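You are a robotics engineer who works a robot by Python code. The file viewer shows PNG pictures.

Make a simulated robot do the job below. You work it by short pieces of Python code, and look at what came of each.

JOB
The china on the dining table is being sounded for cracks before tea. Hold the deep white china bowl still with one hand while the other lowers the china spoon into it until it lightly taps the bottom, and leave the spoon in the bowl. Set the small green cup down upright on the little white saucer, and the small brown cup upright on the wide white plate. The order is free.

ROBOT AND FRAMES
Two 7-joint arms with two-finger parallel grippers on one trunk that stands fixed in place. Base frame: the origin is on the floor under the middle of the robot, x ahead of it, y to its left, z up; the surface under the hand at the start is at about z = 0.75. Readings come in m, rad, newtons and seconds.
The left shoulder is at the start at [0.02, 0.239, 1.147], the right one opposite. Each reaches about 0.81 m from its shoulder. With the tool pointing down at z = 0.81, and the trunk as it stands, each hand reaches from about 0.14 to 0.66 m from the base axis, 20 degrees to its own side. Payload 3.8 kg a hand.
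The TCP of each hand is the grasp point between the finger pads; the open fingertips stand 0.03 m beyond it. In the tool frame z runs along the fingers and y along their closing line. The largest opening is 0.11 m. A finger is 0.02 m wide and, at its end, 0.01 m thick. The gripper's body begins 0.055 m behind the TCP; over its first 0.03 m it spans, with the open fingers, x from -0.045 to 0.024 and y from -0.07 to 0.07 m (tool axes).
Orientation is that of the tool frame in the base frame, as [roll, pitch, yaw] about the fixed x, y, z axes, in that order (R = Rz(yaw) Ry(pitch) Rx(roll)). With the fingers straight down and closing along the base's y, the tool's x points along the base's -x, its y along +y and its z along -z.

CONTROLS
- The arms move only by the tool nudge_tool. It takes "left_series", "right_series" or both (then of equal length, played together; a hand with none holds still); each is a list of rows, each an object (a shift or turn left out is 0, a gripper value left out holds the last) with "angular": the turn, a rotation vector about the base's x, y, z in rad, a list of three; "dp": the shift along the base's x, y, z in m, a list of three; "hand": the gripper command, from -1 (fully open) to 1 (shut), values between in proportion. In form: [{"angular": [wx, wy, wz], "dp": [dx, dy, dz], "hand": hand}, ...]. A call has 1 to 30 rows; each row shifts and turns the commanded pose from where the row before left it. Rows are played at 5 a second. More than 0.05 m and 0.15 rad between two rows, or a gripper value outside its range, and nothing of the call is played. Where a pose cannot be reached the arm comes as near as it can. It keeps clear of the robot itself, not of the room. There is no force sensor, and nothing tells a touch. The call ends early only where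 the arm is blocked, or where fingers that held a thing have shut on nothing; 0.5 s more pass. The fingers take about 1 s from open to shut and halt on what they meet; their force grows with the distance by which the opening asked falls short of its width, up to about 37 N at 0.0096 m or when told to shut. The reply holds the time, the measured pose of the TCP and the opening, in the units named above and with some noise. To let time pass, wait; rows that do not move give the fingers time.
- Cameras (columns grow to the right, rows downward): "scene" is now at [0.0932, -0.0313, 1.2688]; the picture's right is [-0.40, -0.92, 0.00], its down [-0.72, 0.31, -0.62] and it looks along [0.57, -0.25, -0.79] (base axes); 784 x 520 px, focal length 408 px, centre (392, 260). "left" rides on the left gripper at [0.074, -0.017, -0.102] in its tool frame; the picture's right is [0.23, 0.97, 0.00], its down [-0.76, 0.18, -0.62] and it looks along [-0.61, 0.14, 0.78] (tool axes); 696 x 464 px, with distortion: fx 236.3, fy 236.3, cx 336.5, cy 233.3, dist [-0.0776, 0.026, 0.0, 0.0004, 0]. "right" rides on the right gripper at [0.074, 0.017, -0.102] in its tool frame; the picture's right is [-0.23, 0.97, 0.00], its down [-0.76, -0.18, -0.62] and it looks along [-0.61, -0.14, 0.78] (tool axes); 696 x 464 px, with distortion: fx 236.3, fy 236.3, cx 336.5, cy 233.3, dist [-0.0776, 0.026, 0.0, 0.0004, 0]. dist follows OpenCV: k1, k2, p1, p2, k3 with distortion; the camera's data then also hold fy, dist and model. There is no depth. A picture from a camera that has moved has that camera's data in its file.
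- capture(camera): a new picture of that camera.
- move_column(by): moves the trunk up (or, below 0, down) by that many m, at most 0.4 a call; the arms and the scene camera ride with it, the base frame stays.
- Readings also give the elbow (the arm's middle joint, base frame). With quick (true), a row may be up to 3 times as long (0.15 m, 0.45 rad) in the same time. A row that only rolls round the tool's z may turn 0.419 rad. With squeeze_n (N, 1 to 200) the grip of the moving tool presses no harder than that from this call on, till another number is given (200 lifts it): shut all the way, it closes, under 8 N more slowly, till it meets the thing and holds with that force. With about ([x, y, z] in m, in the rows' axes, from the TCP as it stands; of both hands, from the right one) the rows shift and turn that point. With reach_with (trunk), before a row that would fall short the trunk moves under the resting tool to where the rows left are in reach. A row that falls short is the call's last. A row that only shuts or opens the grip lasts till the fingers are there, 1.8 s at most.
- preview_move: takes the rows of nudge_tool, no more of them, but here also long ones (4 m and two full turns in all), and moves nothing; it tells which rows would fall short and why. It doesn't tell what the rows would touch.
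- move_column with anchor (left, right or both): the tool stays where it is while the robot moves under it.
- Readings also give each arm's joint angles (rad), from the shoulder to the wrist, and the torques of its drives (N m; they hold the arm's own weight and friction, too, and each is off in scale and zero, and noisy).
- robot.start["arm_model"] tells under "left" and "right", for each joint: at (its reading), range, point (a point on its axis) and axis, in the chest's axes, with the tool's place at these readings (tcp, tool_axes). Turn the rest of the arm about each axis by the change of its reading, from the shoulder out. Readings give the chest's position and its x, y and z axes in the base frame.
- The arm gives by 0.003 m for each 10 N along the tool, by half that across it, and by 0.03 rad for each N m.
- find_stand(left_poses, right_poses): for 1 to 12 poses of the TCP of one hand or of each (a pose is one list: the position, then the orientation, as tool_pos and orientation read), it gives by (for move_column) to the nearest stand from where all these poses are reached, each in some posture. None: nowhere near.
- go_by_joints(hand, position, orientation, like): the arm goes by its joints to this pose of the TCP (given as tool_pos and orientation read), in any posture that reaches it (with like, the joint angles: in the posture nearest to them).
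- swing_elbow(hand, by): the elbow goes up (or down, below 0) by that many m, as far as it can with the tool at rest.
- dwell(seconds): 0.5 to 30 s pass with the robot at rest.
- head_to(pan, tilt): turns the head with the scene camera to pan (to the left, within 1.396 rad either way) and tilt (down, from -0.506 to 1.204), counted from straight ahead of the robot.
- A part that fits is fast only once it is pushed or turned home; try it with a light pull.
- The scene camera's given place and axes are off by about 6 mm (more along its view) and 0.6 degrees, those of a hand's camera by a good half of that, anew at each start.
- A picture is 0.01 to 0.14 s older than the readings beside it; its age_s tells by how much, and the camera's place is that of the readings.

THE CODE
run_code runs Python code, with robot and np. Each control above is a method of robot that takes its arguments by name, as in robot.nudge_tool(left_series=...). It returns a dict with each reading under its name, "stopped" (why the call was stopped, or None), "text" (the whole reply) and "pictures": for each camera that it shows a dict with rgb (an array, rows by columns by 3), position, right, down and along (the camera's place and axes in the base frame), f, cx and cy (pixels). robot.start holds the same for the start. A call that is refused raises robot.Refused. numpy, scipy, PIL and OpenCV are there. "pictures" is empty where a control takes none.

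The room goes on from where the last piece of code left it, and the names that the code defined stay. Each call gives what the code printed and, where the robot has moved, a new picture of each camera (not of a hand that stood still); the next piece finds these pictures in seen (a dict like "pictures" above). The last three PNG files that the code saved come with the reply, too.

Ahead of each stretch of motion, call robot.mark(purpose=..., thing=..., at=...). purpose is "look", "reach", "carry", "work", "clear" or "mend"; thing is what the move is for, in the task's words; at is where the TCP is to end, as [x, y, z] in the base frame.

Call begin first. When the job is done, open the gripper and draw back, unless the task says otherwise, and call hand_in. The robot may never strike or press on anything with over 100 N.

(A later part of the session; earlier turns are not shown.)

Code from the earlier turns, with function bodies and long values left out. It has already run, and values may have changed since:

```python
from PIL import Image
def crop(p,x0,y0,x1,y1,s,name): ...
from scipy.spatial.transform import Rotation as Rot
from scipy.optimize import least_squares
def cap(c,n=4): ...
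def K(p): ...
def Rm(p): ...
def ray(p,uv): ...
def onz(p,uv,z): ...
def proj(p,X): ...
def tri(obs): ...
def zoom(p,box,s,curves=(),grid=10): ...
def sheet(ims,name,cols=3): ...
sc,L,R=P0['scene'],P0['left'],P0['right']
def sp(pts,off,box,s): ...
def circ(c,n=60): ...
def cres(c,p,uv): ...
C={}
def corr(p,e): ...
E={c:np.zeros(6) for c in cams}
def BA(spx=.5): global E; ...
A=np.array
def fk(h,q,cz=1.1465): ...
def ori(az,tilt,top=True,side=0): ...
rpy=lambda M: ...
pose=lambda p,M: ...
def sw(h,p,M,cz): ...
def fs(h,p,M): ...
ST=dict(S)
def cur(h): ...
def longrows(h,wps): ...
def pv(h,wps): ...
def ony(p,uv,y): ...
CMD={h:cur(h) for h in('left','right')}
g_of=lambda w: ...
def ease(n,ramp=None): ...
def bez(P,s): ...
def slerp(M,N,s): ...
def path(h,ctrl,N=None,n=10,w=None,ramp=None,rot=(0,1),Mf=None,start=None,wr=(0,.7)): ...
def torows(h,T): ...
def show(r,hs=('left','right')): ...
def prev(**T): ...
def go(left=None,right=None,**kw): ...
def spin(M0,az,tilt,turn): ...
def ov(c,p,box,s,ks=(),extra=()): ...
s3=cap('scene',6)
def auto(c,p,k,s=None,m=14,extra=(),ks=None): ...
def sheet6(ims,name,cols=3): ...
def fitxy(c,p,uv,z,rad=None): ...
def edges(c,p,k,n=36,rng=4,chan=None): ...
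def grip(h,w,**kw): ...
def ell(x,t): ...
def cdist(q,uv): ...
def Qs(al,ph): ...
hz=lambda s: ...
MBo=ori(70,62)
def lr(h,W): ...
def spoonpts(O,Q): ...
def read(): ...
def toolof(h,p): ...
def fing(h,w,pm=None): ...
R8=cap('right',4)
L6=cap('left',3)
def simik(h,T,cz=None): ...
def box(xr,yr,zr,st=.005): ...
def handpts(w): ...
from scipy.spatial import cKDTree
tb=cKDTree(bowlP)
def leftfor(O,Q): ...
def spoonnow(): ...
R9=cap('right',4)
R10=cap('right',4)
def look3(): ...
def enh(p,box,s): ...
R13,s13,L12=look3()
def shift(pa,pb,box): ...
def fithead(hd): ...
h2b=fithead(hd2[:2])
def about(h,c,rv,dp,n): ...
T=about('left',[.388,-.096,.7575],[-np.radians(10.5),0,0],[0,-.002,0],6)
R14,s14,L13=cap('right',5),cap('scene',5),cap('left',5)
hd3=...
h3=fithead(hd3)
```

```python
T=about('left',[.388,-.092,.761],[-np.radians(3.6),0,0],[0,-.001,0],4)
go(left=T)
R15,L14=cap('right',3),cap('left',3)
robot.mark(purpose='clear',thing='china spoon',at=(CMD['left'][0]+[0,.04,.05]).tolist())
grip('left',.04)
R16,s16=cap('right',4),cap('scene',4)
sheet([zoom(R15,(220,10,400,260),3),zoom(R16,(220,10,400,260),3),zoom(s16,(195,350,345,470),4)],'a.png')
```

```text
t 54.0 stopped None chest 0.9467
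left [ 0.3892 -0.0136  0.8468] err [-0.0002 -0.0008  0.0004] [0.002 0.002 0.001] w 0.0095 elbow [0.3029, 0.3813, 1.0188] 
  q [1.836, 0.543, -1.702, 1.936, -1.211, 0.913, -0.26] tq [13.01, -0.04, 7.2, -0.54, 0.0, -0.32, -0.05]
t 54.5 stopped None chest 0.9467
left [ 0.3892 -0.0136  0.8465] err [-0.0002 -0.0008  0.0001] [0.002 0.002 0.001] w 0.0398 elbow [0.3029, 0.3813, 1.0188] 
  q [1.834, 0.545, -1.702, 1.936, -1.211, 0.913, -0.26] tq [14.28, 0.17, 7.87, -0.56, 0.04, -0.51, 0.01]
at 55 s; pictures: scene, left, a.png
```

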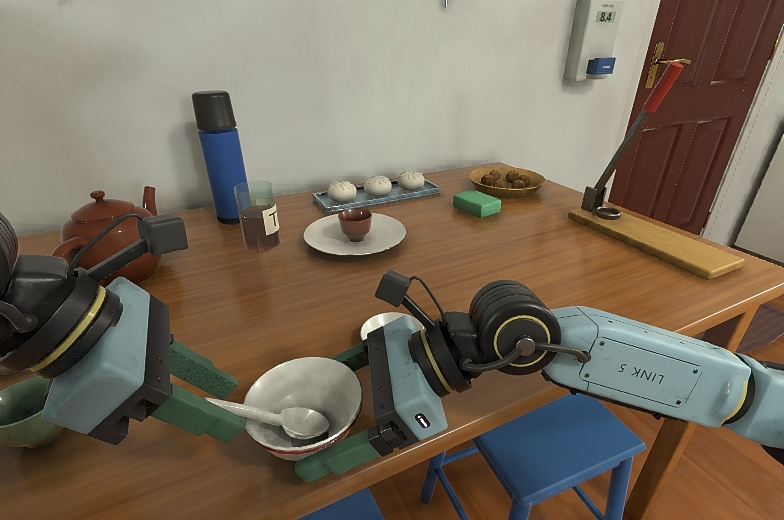

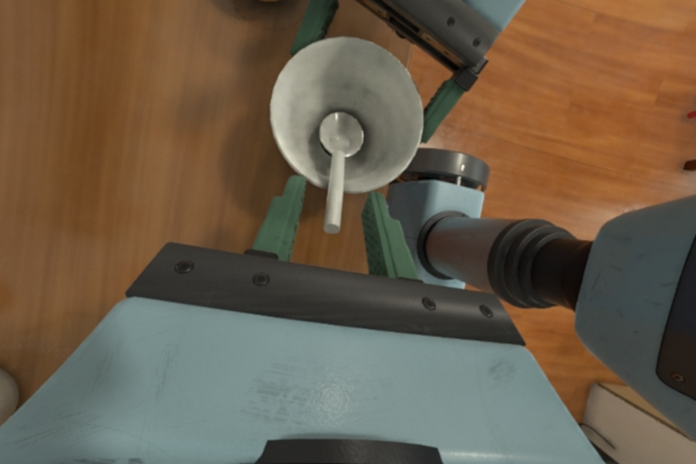

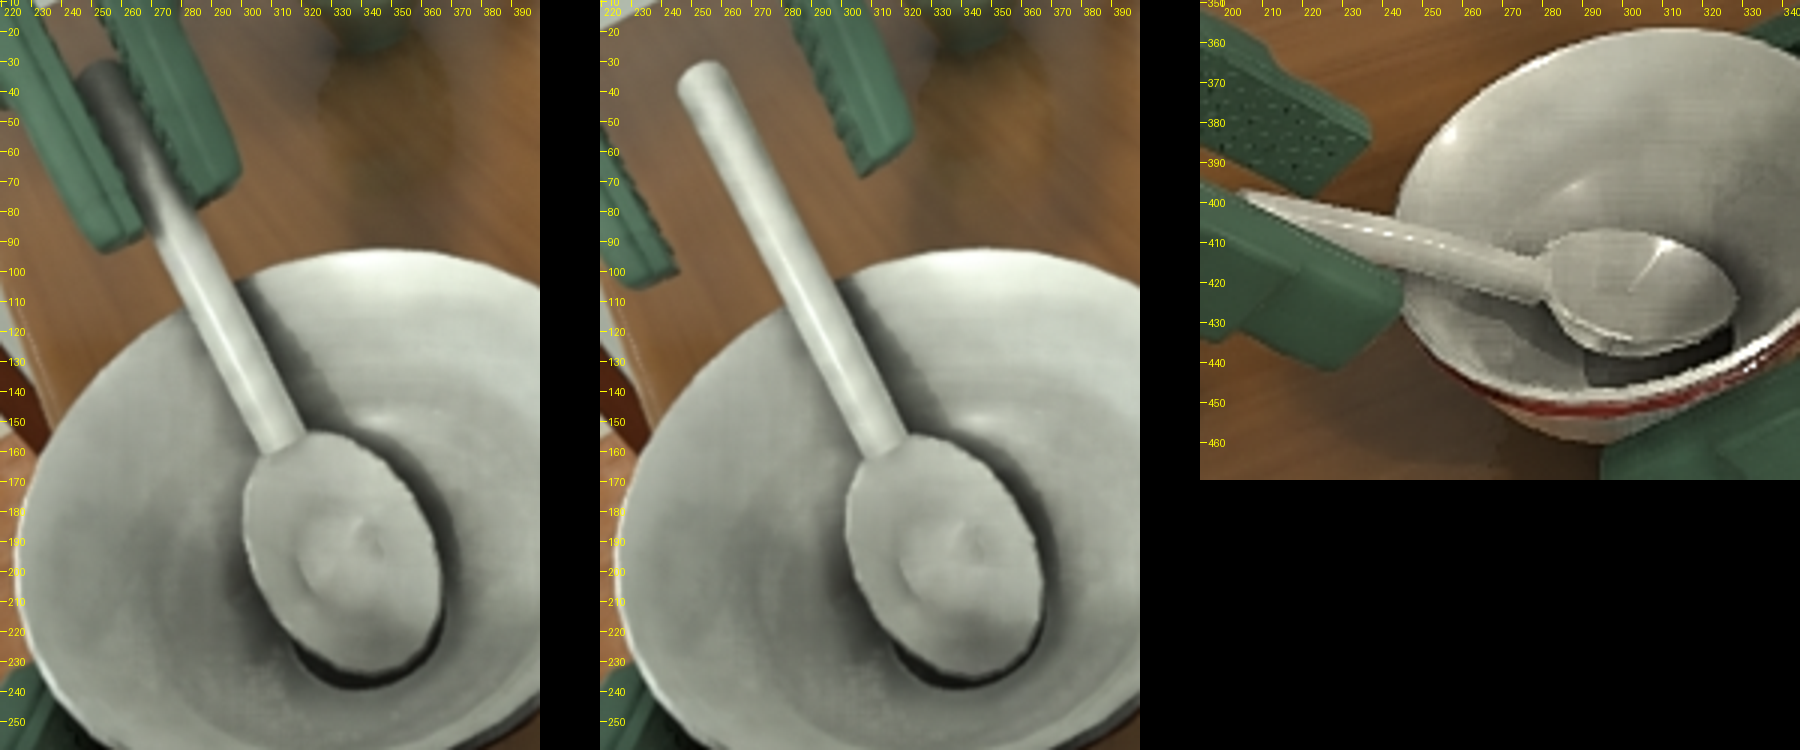

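```python
pl,Ml=cur('left'); spoonP=spoonnow(); ts=cKDTree(spoonP)
Mg=ori(-60,34); gG=A([.513,.1528,.786])-.012*Mg[:,2]; preG=gG-.065*Mg[:,2]
p0=CMD['left'][0]
TL=path('left',[p0+[0,.045,.07],preG+[-.02,-.01,.07],preG],Mg,n=15,w=.094,wr=(0,.35),rot=(.2,.9))
p0=CMD['right'][0]; park=A([.37,-.37,.90])
TR=[(*CMD['right'],-1.)]*3+path('right',[p0-.12*MBo[:,2],park],n=12)
gP_=np.concatenate([circ([.513,.1528,z,.033],50) for z in(.803,.79)]); tg_=cKDTree(gP_)
for a,b in zip(TL,TR):
    H=a[0]+handpts(.11*(1-a[2])/2)@a[1].T; HR=b[0]+handpts(.11)@b[1].T
    print(a[0].round(3),'spoon',ts.query(H)[0].min().round(3),'bowl',tb.query(H)[0].min().round(3),'green',tg_.query(H)[0].min().round(3),'| R bowl',tb.query(HR)[0].min().round(3))
if prev(left=TL,right=TR):
    robot.mark(purpose='clear',thing='deep white china bowl',at=park.tolist())
    grip('right',.11)
    TR=path('right',[p0-.12*MBo[:,2],park],n=15)
    robot.mark(purpose='reach',thing='small green cup',at=gG.tolist())
    go(left=TL,right=TR)
L15=cap('left',4); ov('left',L15,(180,80,520,310),4,['green'],[fing('left',ST['left_grip_width'])]).save('g1.png')
```

```text
[ 0.389 -0.011  0.849] spoon 0.02 bowl 0.015 green 0.099 | R bowl 0.005
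[ 0.39  -0.006  0.856] spoon 0.023 bowl 0.023 green 0.101 | R bowl 0.005
[0.392 0.004 0.865] spoon 0.025 bowl 0.037 green 0.102 | R bowl 0.005
[0.396 0.018 0.876] spoon 0.03 bowl 0.054 green 0.104 | R bowl 0.005
[0.403 0.037 0.886] spoon 0.041 bowl 0.072 green 0.107 | R bowl 0.005
[0.412 0.059 0.894] spoon 0.056 bowl 0.09 green 0.094 | R bowl 0.006
[0.424 0.083 0.899] spoon 0.072 bowl 0.107 green 0.077 | R bowl 0.017
[0.436 0.108 0.901] spoon 0.089 bowl 0.123 green 0.068 | R bowl 0.043
[0.449 0.132 0.898] spoon 0.107 bowl 0.14 green 0.066 | R bowl 0.073
[0.462 0.153 0.892] spoon 0.125 bowl 0.155 green 0.061 | R bowl 0.106
[0.473 0.17  0.883] spoon 0.14 bowl 0.167 green 0.049 | R bowl 0.136
[0.482 0.181 0.871] spoon 0.152 bowl 0.176 green 0.04 | R bowl 0.163
[0.488 0.187 0.86 ] spoon 0.16 bowl 0.181 green 0.034 | R bowl 0.183
[0.491 0.19  0.853] spoon 0.163 bowl 0.182 green 0.031 | R bowl 0.196
[0.491 0.19  0.85 ] spoon 0.164 bowl 0.183 green 0.03 | R bowl 0.2
left_series 15 max 0.028 0.079
right_series 15 max 0.037 0.0
every row is in reach
t 55.1 stopped None chest 0.9467
right [ 0.3786 -0.1128  0.7885] err [-0.0021 -0.     -0.0007] [ 0.003 -0.     0.004] w 0.11 elbow [0.1459, -0.5018, 0.8038] 
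  q [0.606, 1.009, -0.702, 2.285, -1.665, 0.794, -0.29] tq [9.65, 5.26, 5.06, 2.1, 0.21, -0.77, -0.19]
t 58.6 stopped None chest 0.9468
left [0.4918 0.1902 0.8504] err [0.0003 0.0001 0.0006] [-0.003 -0.    -0.002] w 0.0929 elbow [0.22, 0.4865, 1.0002] 
  q [1.862, 0.965, -1.766, 1.831, -1.265, 0.991, -0.239] tq [13.3, -1.43, 8.03, 0.12, 0.02, -0.56, 0.06]
right [ 0.368  -0.37    0.8986] err [-0.002   0.     -0.0014] [ 0.005 -0.001  0.005] w 0.11 elbow [0.0149, -0.5546, 1.0109] 
  q [0.482, 1.805, -0.532, 1.885, -0.319, 1.052, -1.396] tq [6.32, 11.56, 5.94, -1.36, 0.76, -0.12, -0.17]
at 59 s; pictures: scene, right, left, g1.png
```

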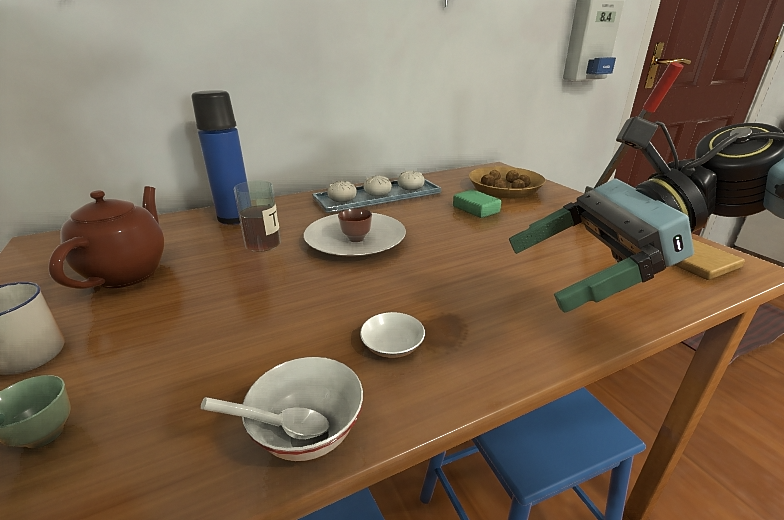

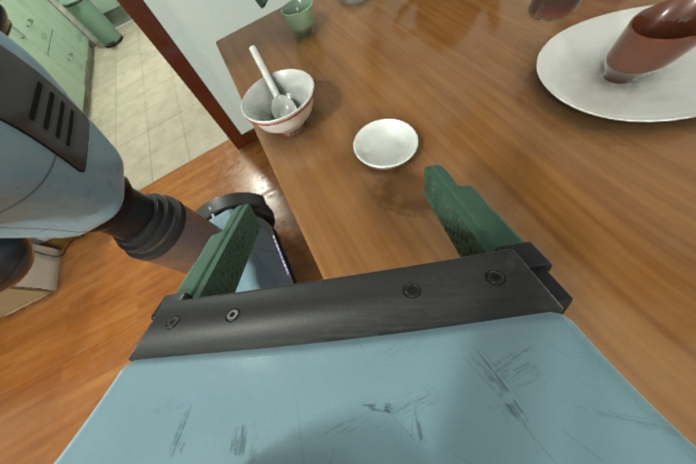

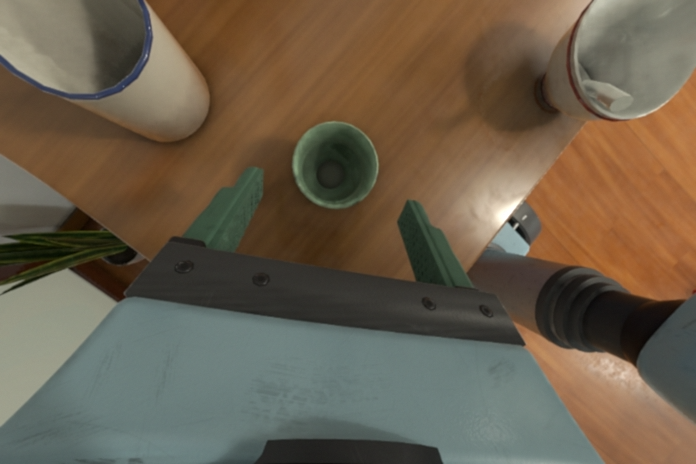

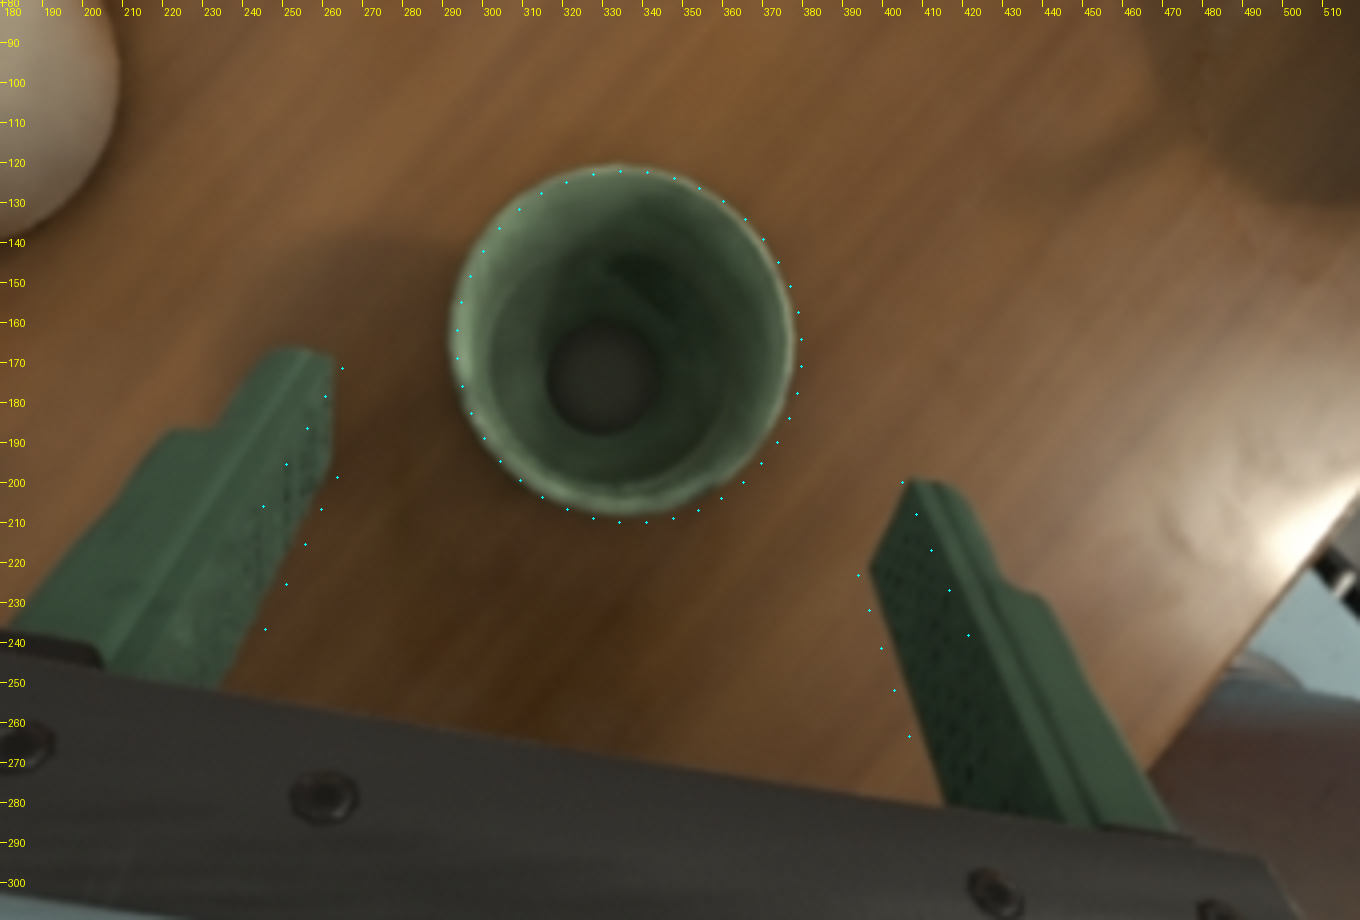

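```python
cG=A([.513,.1528,.794])-.0014*Mg[:,1]; gG=cG-.012*Mg[:,2]
T=path('left',[gG],n=6)
if prev(left=T): go(left=T)
L16=cap('left',4); R17=cap('right',5); s17=cap('scene',5)
ov('left',L16,(180,80,520,310),4,['green'],[fing('left',ST['left_grip_width'])]).save('g1.png')
sheet([ov('right',R17,(345,108,430,180),9,['saucer']),enh(R17,(345,108,430,180),9),enh(R9,(490,185,665,330),4),enh(s17,(352,300,432,365),9)],'g2.png',2)
```

```text
left_series 6 max 0.015 0.0
every row is in reach
t 60.2 stopped None chest 0.9464
left [0.5105 0.1597 0.8036] err [-0.0004  0.0004 -0.0003] [-0.003 -0.    -0.002] w 0.0929 elbow [0.2479, 0.4624, 0.9917] 
  q [1.789, 0.859, -1.822, 1.772, -1.328, 0.873, -0.209] tq [14.23, -0.93, 7.96, 0.06, -0.01, -0.62, 0.01]
at 60 s; pictures: scene, left, g1.png, g2.png
```

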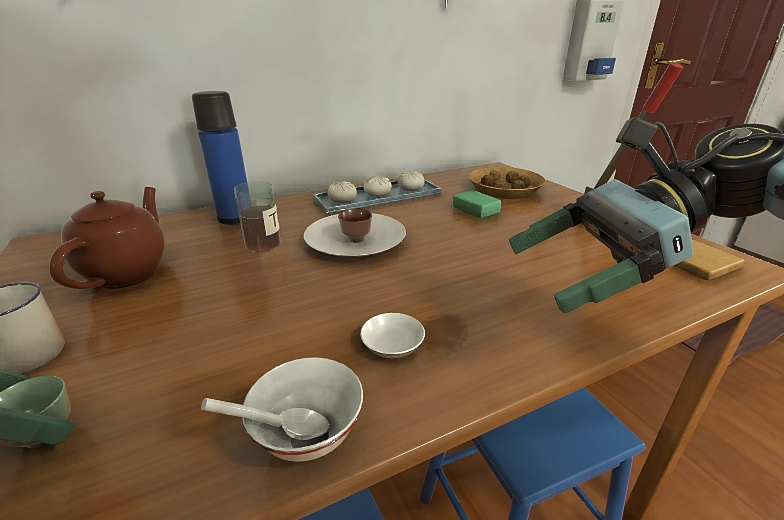

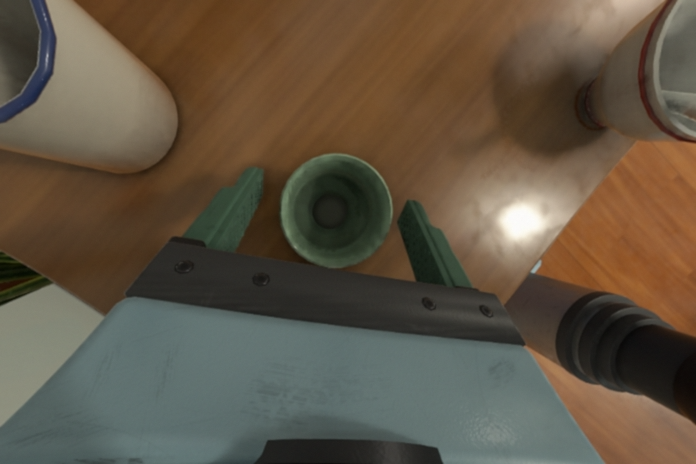

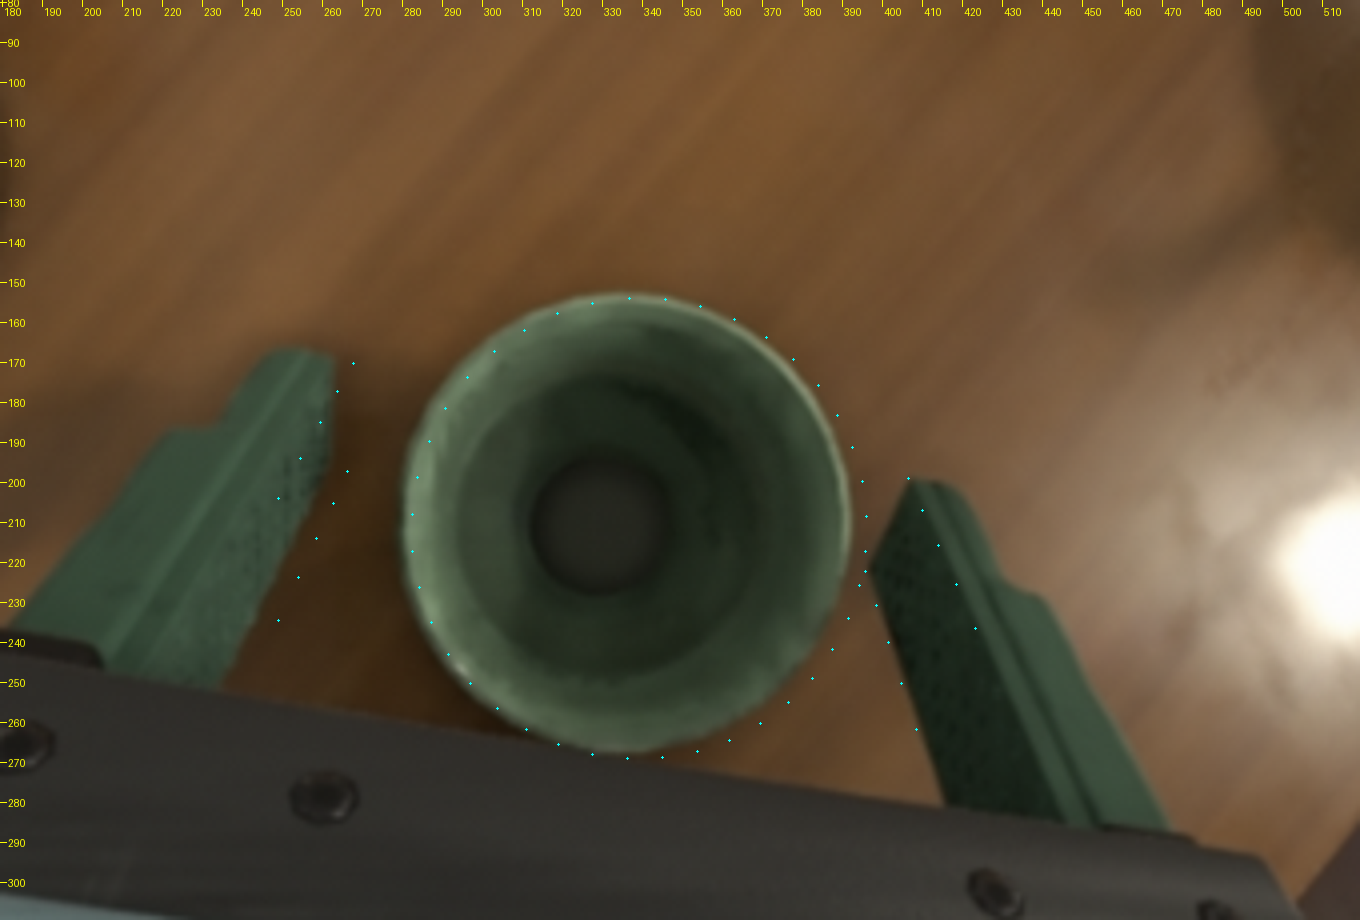

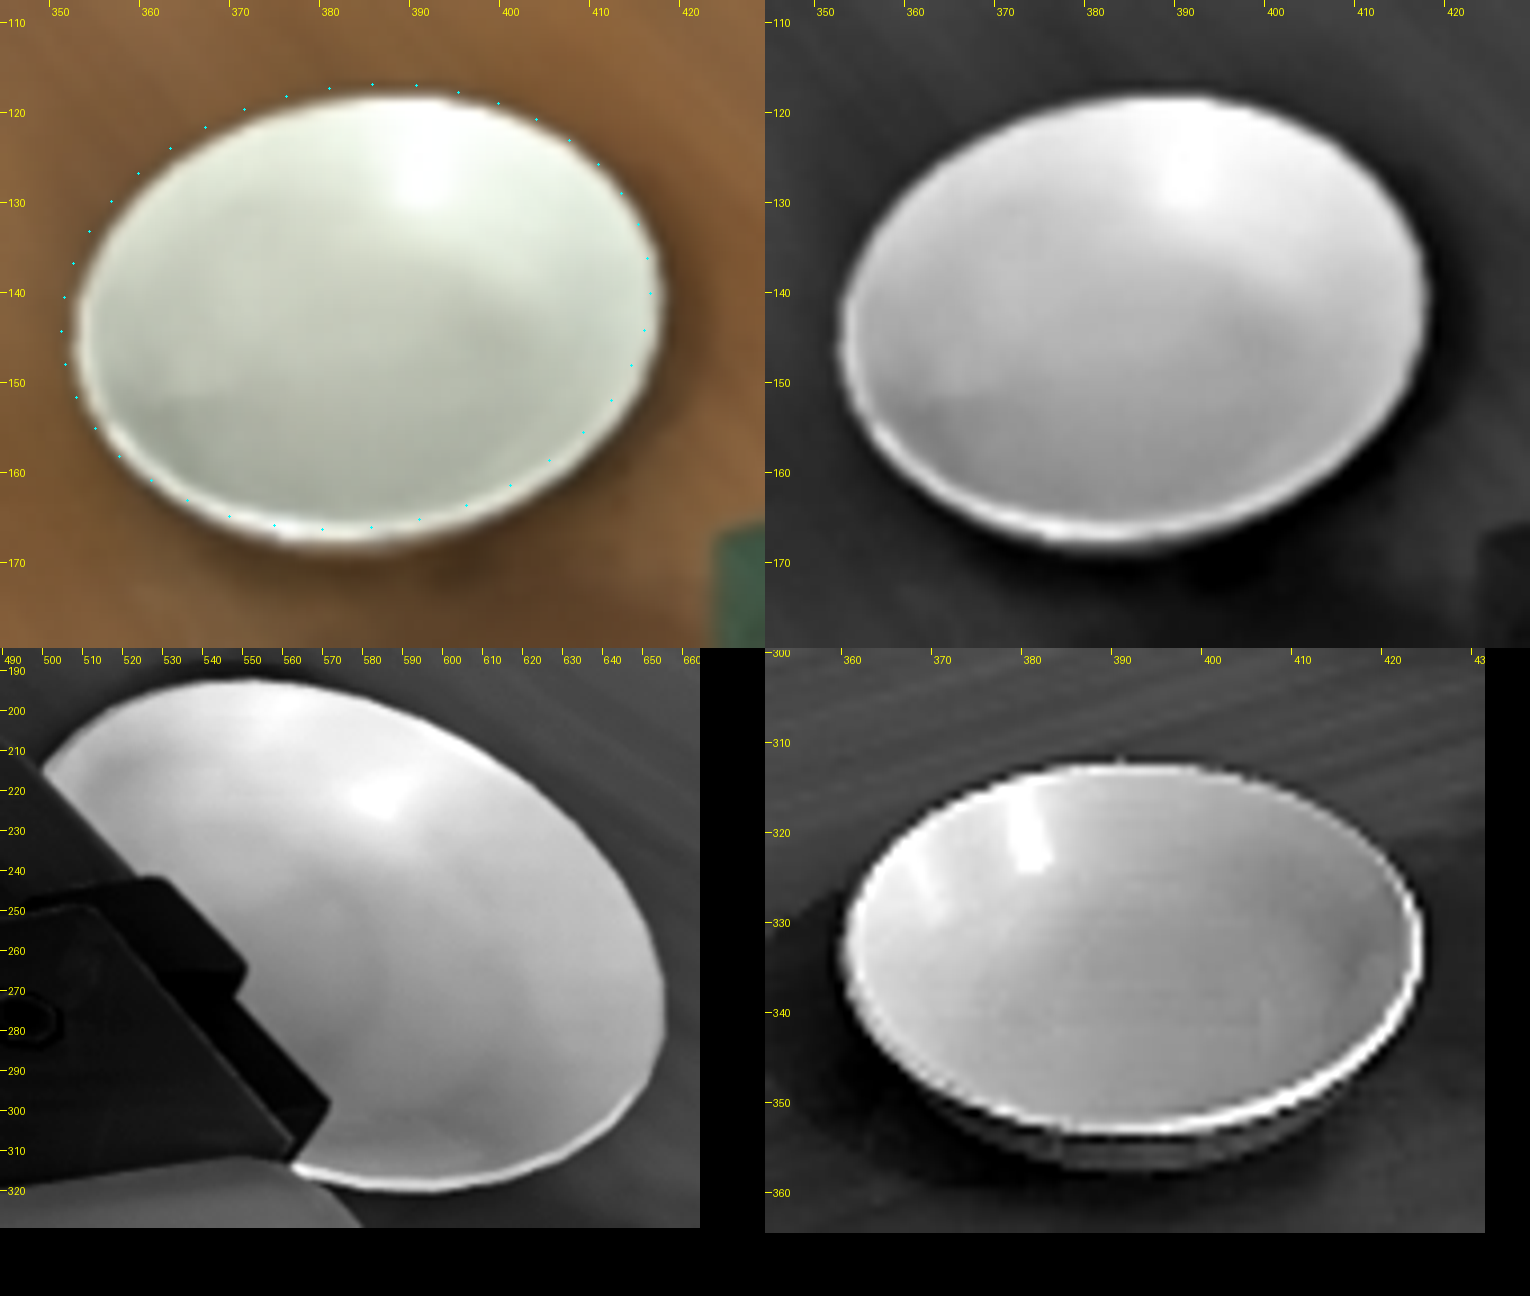

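```python
r=grip('left',0,squeeze_n=14); zG=cur('left')[0][2]; L17=cap('left',4)
Msa=ori(-52,34); gSa=A([.4806,-.2287,.794])-.012*Msa[:,2]
T=path('left',[gG+[0,0,.085],[.54,-.04,.89],gSa+[.005,.005,.10],gSa+[0,0,.025]],Msa,n=17)
sim=simik('left',T); sP=circ(C['saucer'],80)
dmin=[min(ts.query(a[0]+handpts(.065)@a[1].T)[0].min(),tb.query(a[0]+handpts(.065)@a[1].T)[0].min()) for a in T]
print(np.round(dmin,3)); print('elbow z',np.round([P[3][2] for q,P in sim],2))
if .058<r['left_grip_width']<.068 and min(dmin)>.02 and prev(left=T):
    robot.mark(purpose='carry',thing='small green cup',at=(gSa+[0,0,.005]).tolist())
    go(left=T)
L18=cap('left',4); R18=cap('right',5); s18=cap('scene',5)
sheet([ov('left',L17,(250,130,420,290),4),ov('left',L18,(250,130,420,290),4,['saucer']),ov('right',R18,(330,40,460,180),5,['saucer']),ov('scene',s18,(335,255,455,370),6,['saucer'])],'g3.png',2)
```

```text
t 62.9 stopped None chest 0.9464
left [0.5106 0.1597 0.8035] err [-0.0003  0.0004 -0.0004] [-0.002 -0.002 -0.   ] w 0.0649 elbow [0.2479, 0.4624, 0.9917] 
  q [1.789, 0.859, -1.822, 1.772, -1.33, 0.873, -0.209] tq [14.29, -1.12, 8.28, 0.25, -0.02, -0.61, 0.03]
[0.153 0.153 0.149 0.139 0.122 0.106 0.083 0.064 0.055 0.056 0.065 0.079
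 0.078 0.071 0.062 0.055 0.052]
elbow z [0.99 1.   1.   1.01 1.02 1.03 1.04 1.05 1.06 1.06 1.06 1.06 1.05 1.05
 1.04 1.03 1.03]
left_series 17 max 0.041 0.013
every row is in reach
t 66.8 stopped None chest 0.9469
left [ 0.4768 -0.2241  0.8277] err [ 0.0003 -0.0007 -0.0012] [-0.     0.004  0.003] w 0.0649 elbow [0.3143, 0.1424, 1.0308] 
  q [1.876, -0.22, -1.847, 1.196, -1.468, 0.85, 0.569] tq [15.12, 2.8, 6.77, -2.03, -0.34, -0.64, -0.06]
at 67 s; pictures: scene, left, g3.png
```

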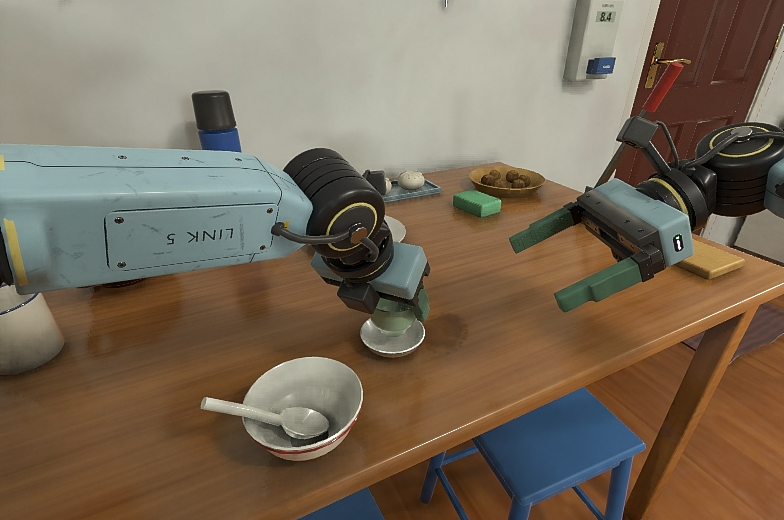

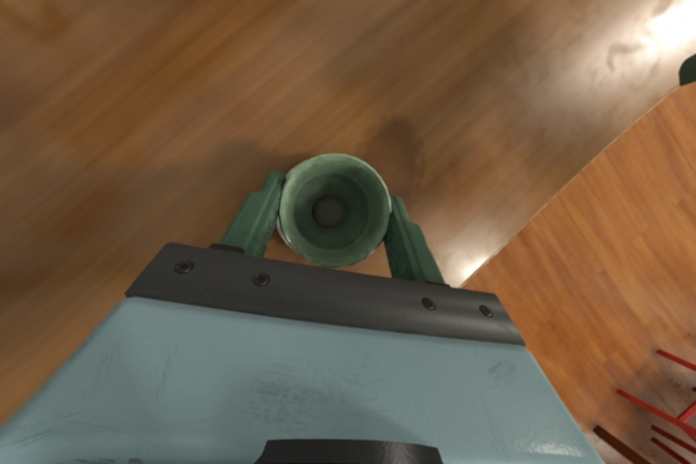

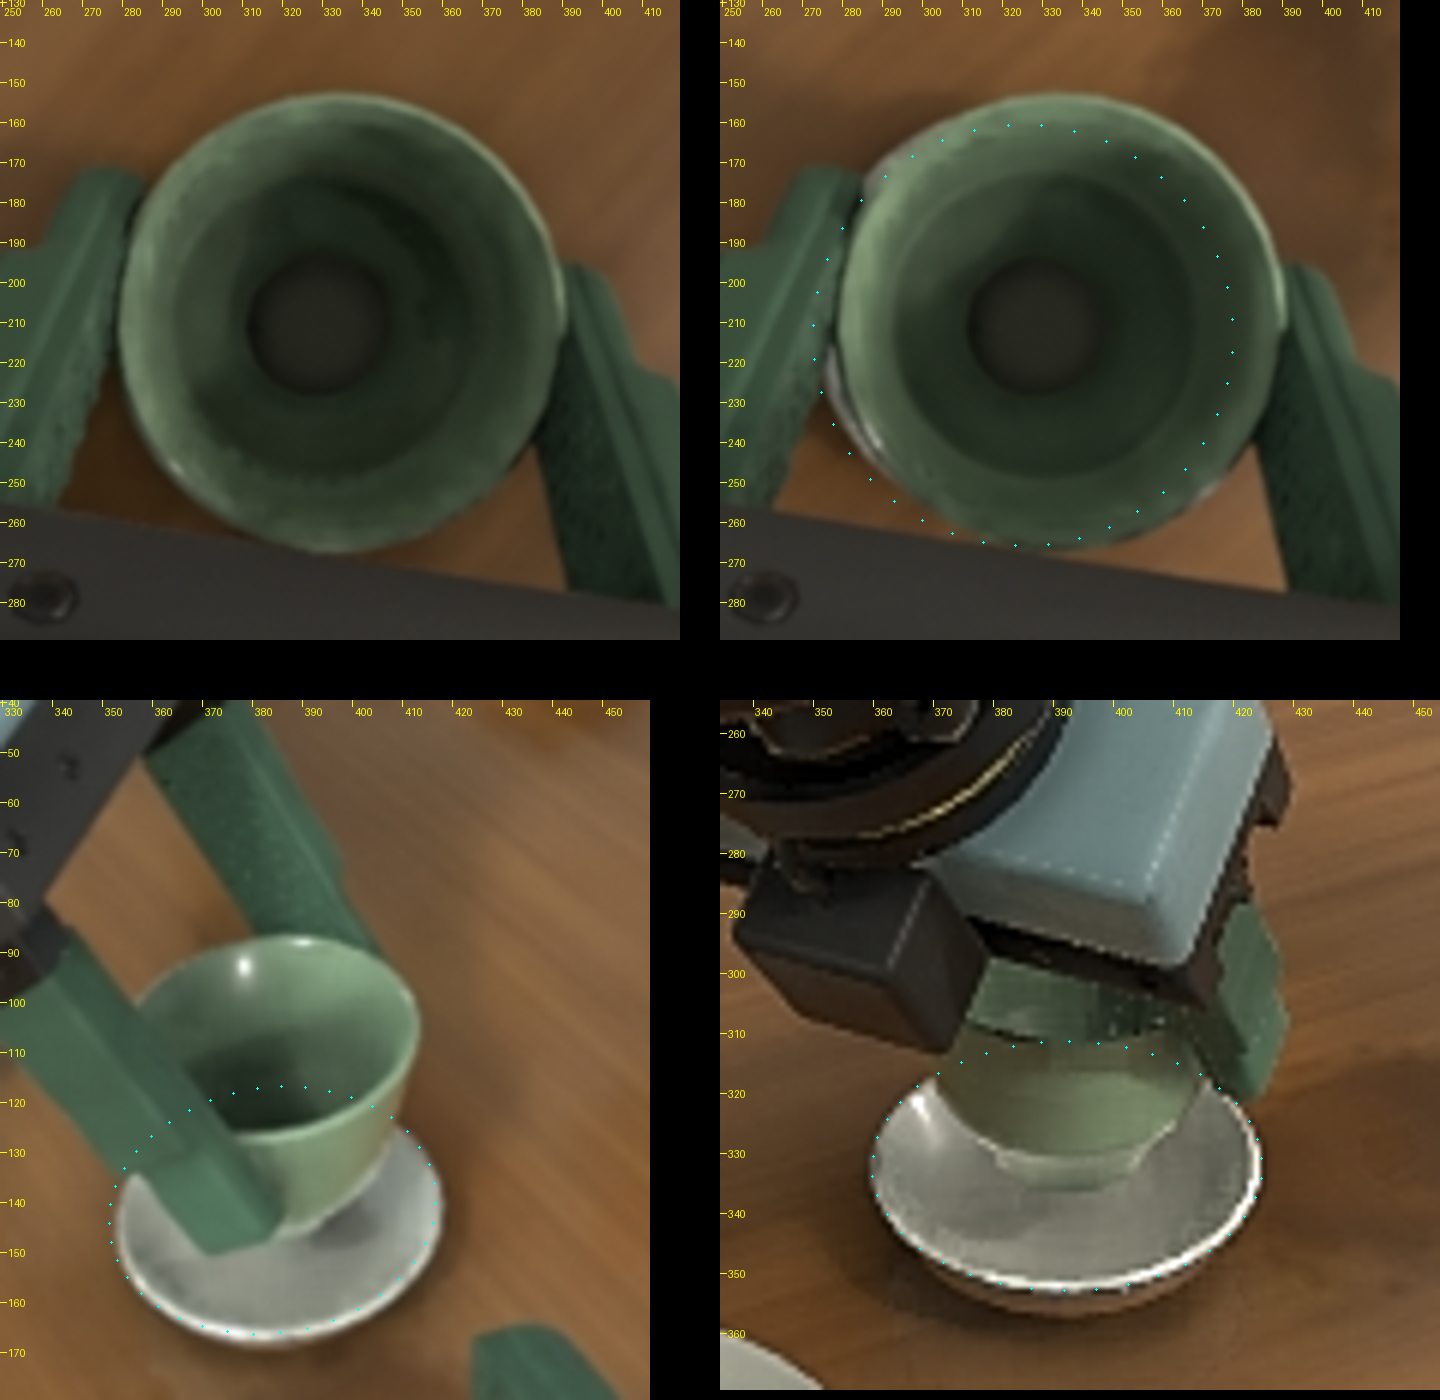

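```python
cr=[('right',R18,sp([(140,998),(200,955),(300,935),(380,956),(415,995),(419,1040),(390,1090),(330,1127),(250,1140)],(0,700),(330,40),5)),
('scene',s18,sp([(968,1028),(1020,1042),(1080,1047),(1140,1042),(1185,1030)],(720,700),(335,255),6))]
sr=[('right',R17,edges('right',R17,'saucer')),('scene',s17,edges('scene',s17,'saucer'))]
sr=[(c,p,uv) for (c,_,uv),p in zip(sr,(R18,s18))]
f=lambda o,c0:least_squares(lambda c_:np.concatenate([cres(c_,corr(p,E[c]),uv) for c,p,uv in o]),c0,x_scale=.01).x
a=f(cr,[.48,-.229,.826,.0325]); b=f(sr,C['saucer']); print(a.round(4),b.round(4),(b-a).round(4))
d1=(b-a)[:2]; d2=.002*A([np.cos(np.radians(-52)),np.sin(np.radians(-52))])-.001*Msa[:2,1]; print(d1,d2)
d=np.clip((d1+d2)/2,-.003,.003)
T=path('left',[[*(CMD['left'][0][:2]+d),zG+.0062]],n=6)
if prev(left=T): go(left=T)
L19=cap('left',4); R19=cap('right',5); s19=cap('scene',5)
sheet([ov('left',L18,(250,130,420,290),4),ov('left',L19,(250,130,420,290),4),ov('right',R19,(330,60,460,180),5),ov('scene',s19,(340,270,450,370),6)],'g4.png',2)
```

```text
[ 0.4804 -0.2291  0.8267  0.0329] [ 0.4819 -0.2289  0.7709  0.0421] [ 0.0015  0.0002 -0.0558  0.0091]
[0.00147605 0.00018506] [ 0.00201933 -0.00096036]
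left_series 6 max 0.005 0.0
every row is in reach
t 68.2 stopped None chest 0.9469
left [ 0.4776 -0.2248  0.8092] err [-0.0006 -0.001  -0.0005] [-0.     0.004  0.003] w 0.0649 elbow [0.3161, 0.1392, 1.024] 
  q [1.847, -0.227, -1.871, 1.192, -1.492, 0.822, 0.581] tq [15.81, 3.42, 6.71, -1.6, -0.3, -0.57, 0.01]
at 68 s; pictures: scene, left, g4.png
```

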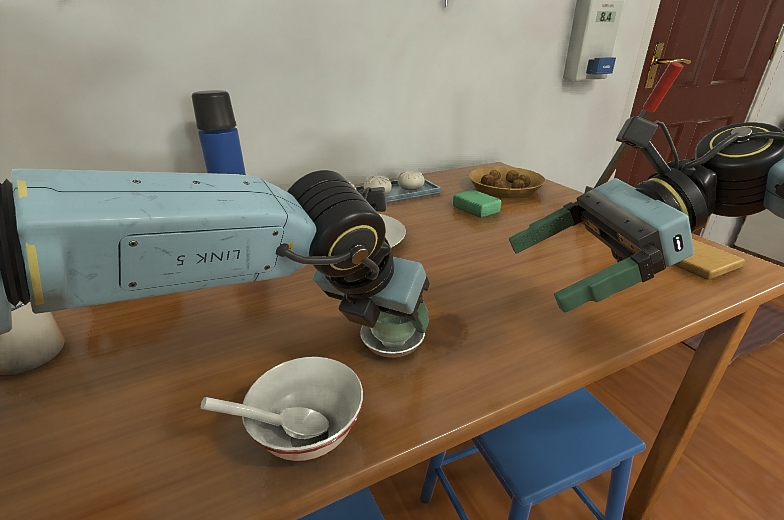

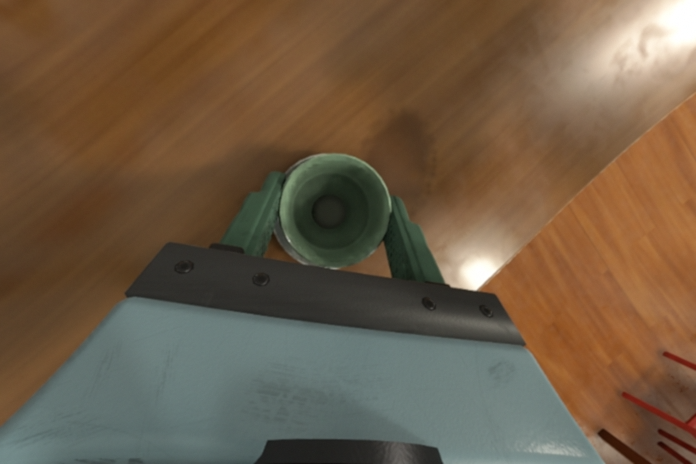

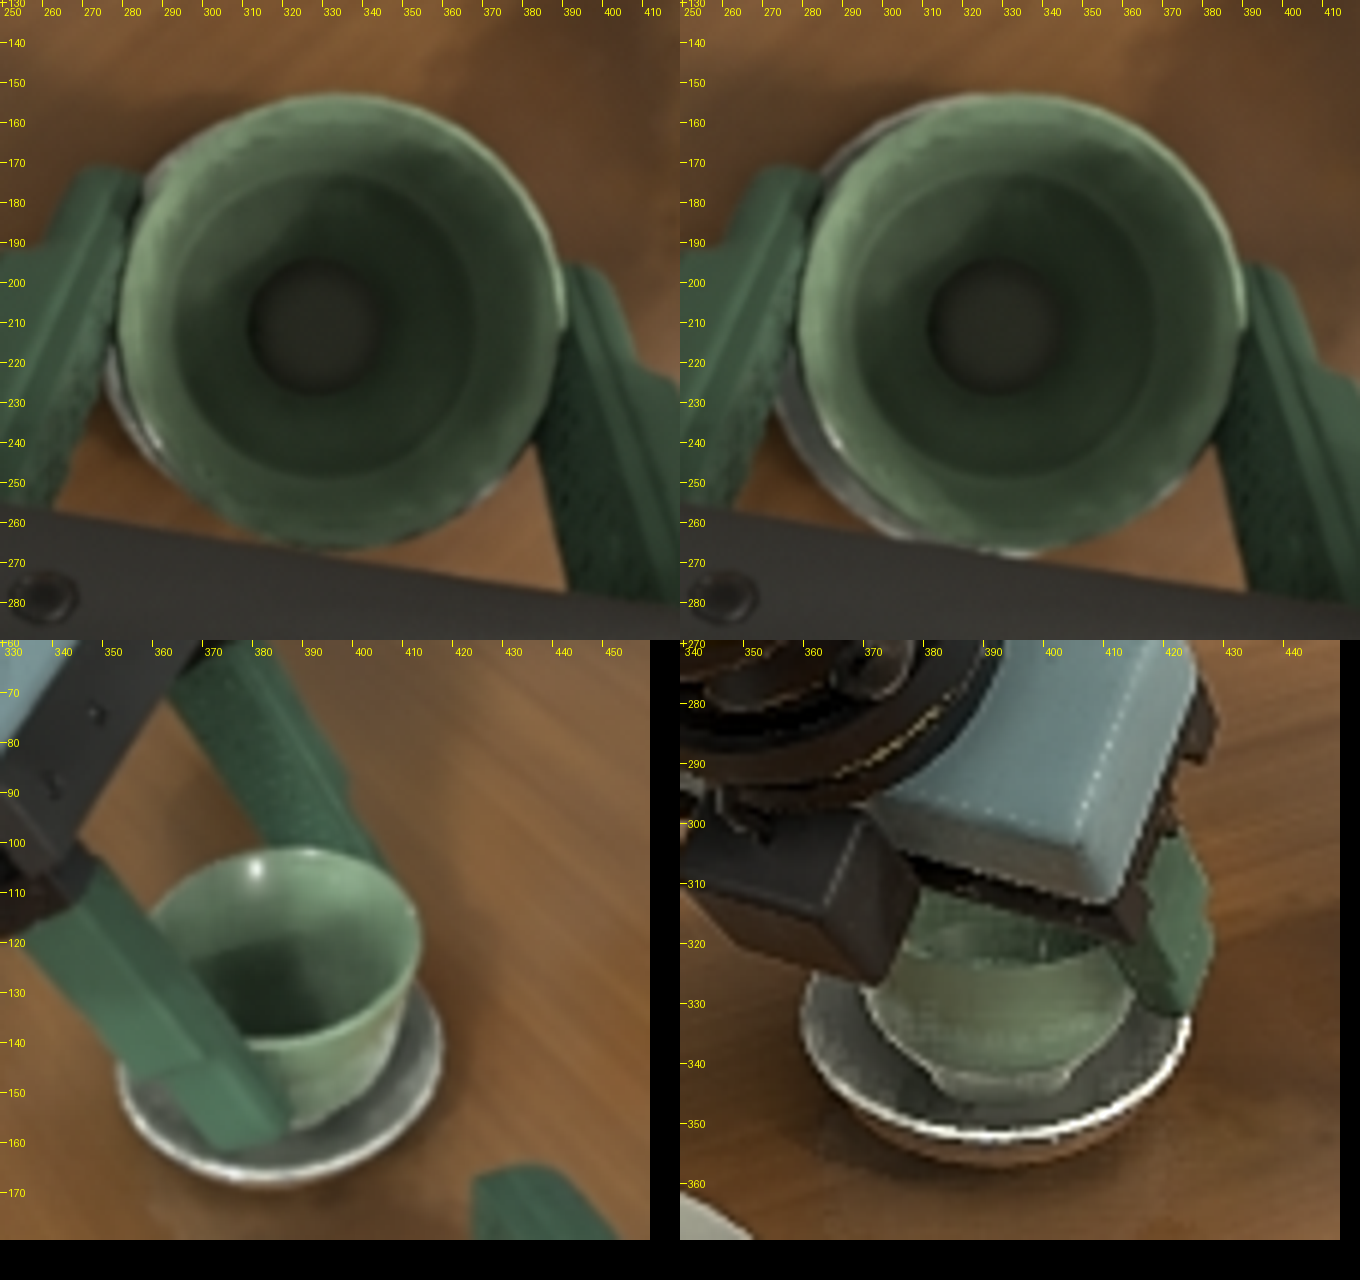

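```python
r=go(left=path('left',[CMD['left'][0]+[0,0,-.0025]],n=2))
```

```text
t 69.0 stopped None chest 0.9469
left [ 0.4779 -0.2226  0.8084] err [-0.0003  0.0012  0.0012] [-0.003  0.003 -0.001] w 0.0649 elbow [0.3177, 0.135, 1.0185] 
  q [1.847, -0.225, -1.874, 1.199, -1.497, 0.819, 0.588] tq [13.89, 2.51, 6.26, -1.89, -0.17, -0.17, -0.04]
at 69 s; pictures: scene
```

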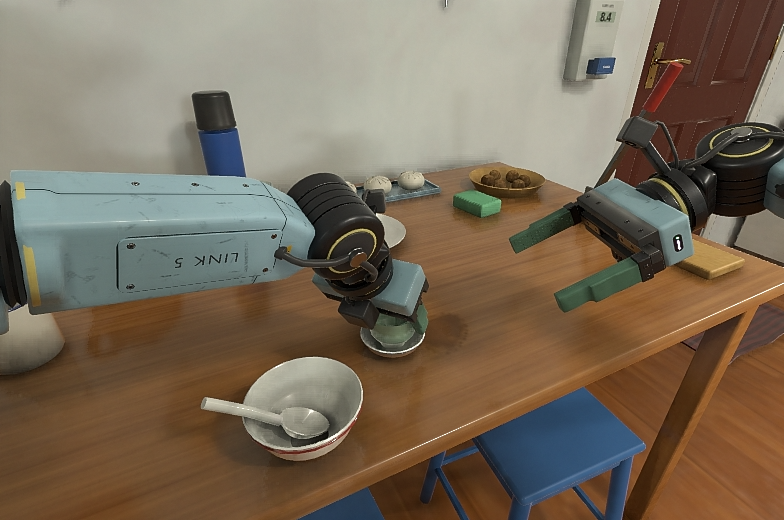

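```python
end=A([.46,-.03,.96]); p0=CMD['left'][0]
robot.mark(purpose='clear',thing='small green cup',at=end.tolist())
grip('left',.094)
T=path('left',[p0-.09*Msa[:,2]+[0,0,.04],end],n=11)
if prev(left=T): go(left=T)
sF=cap('scene',5); RF=cap('right',5); LF=cap('left',5)
sheet([zoom(sF,(180,180,460,480),3,grid=20),zoom(RF,(220,0,696,200),2,grid=50)],'f1.png')
dif=np.abs(sF['rgb'].astype(int)-s3['rgb']).clip(0,85).astype(np.uint8)*3; Image.fromarray(dif).save('f2.png')
```

```text
t 69.8 stopped None chest 0.9469
left [ 0.4766 -0.2239  0.8059] err [-0.0016 -0.0001 -0.0013] [ 0.004  0.002 -0.004] w 0.0937 elbow [0.3171, 0.1404, 1.0235] 
  q [1.848, -0.23, -1.878, 1.196, -1.499, 0.822, 0.588] tq [15.16, 3.39, 6.85, -1.62, -0.28, -0.49, -0.01]
left_series 11 max 0.037 0.0
every row is in reach
t 72.5 stopped None chest 0.9457
left [ 0.4599 -0.0295  0.9595] err [-0.0001  0.0005 -0.0005] [ 0.003  0.    -0.004] w 0.0937 elbow [0.2901, 0.331, 1.106] 
  q [2.114, 0.382, -1.716, 1.714, -1.314, 1.03, 0.454] tq [13.77, 1.33, 7.34, -2.5, -0.16, -0.39, -0.05]
at 72 s; pictures: scene, left, f1.png, f2.png
```

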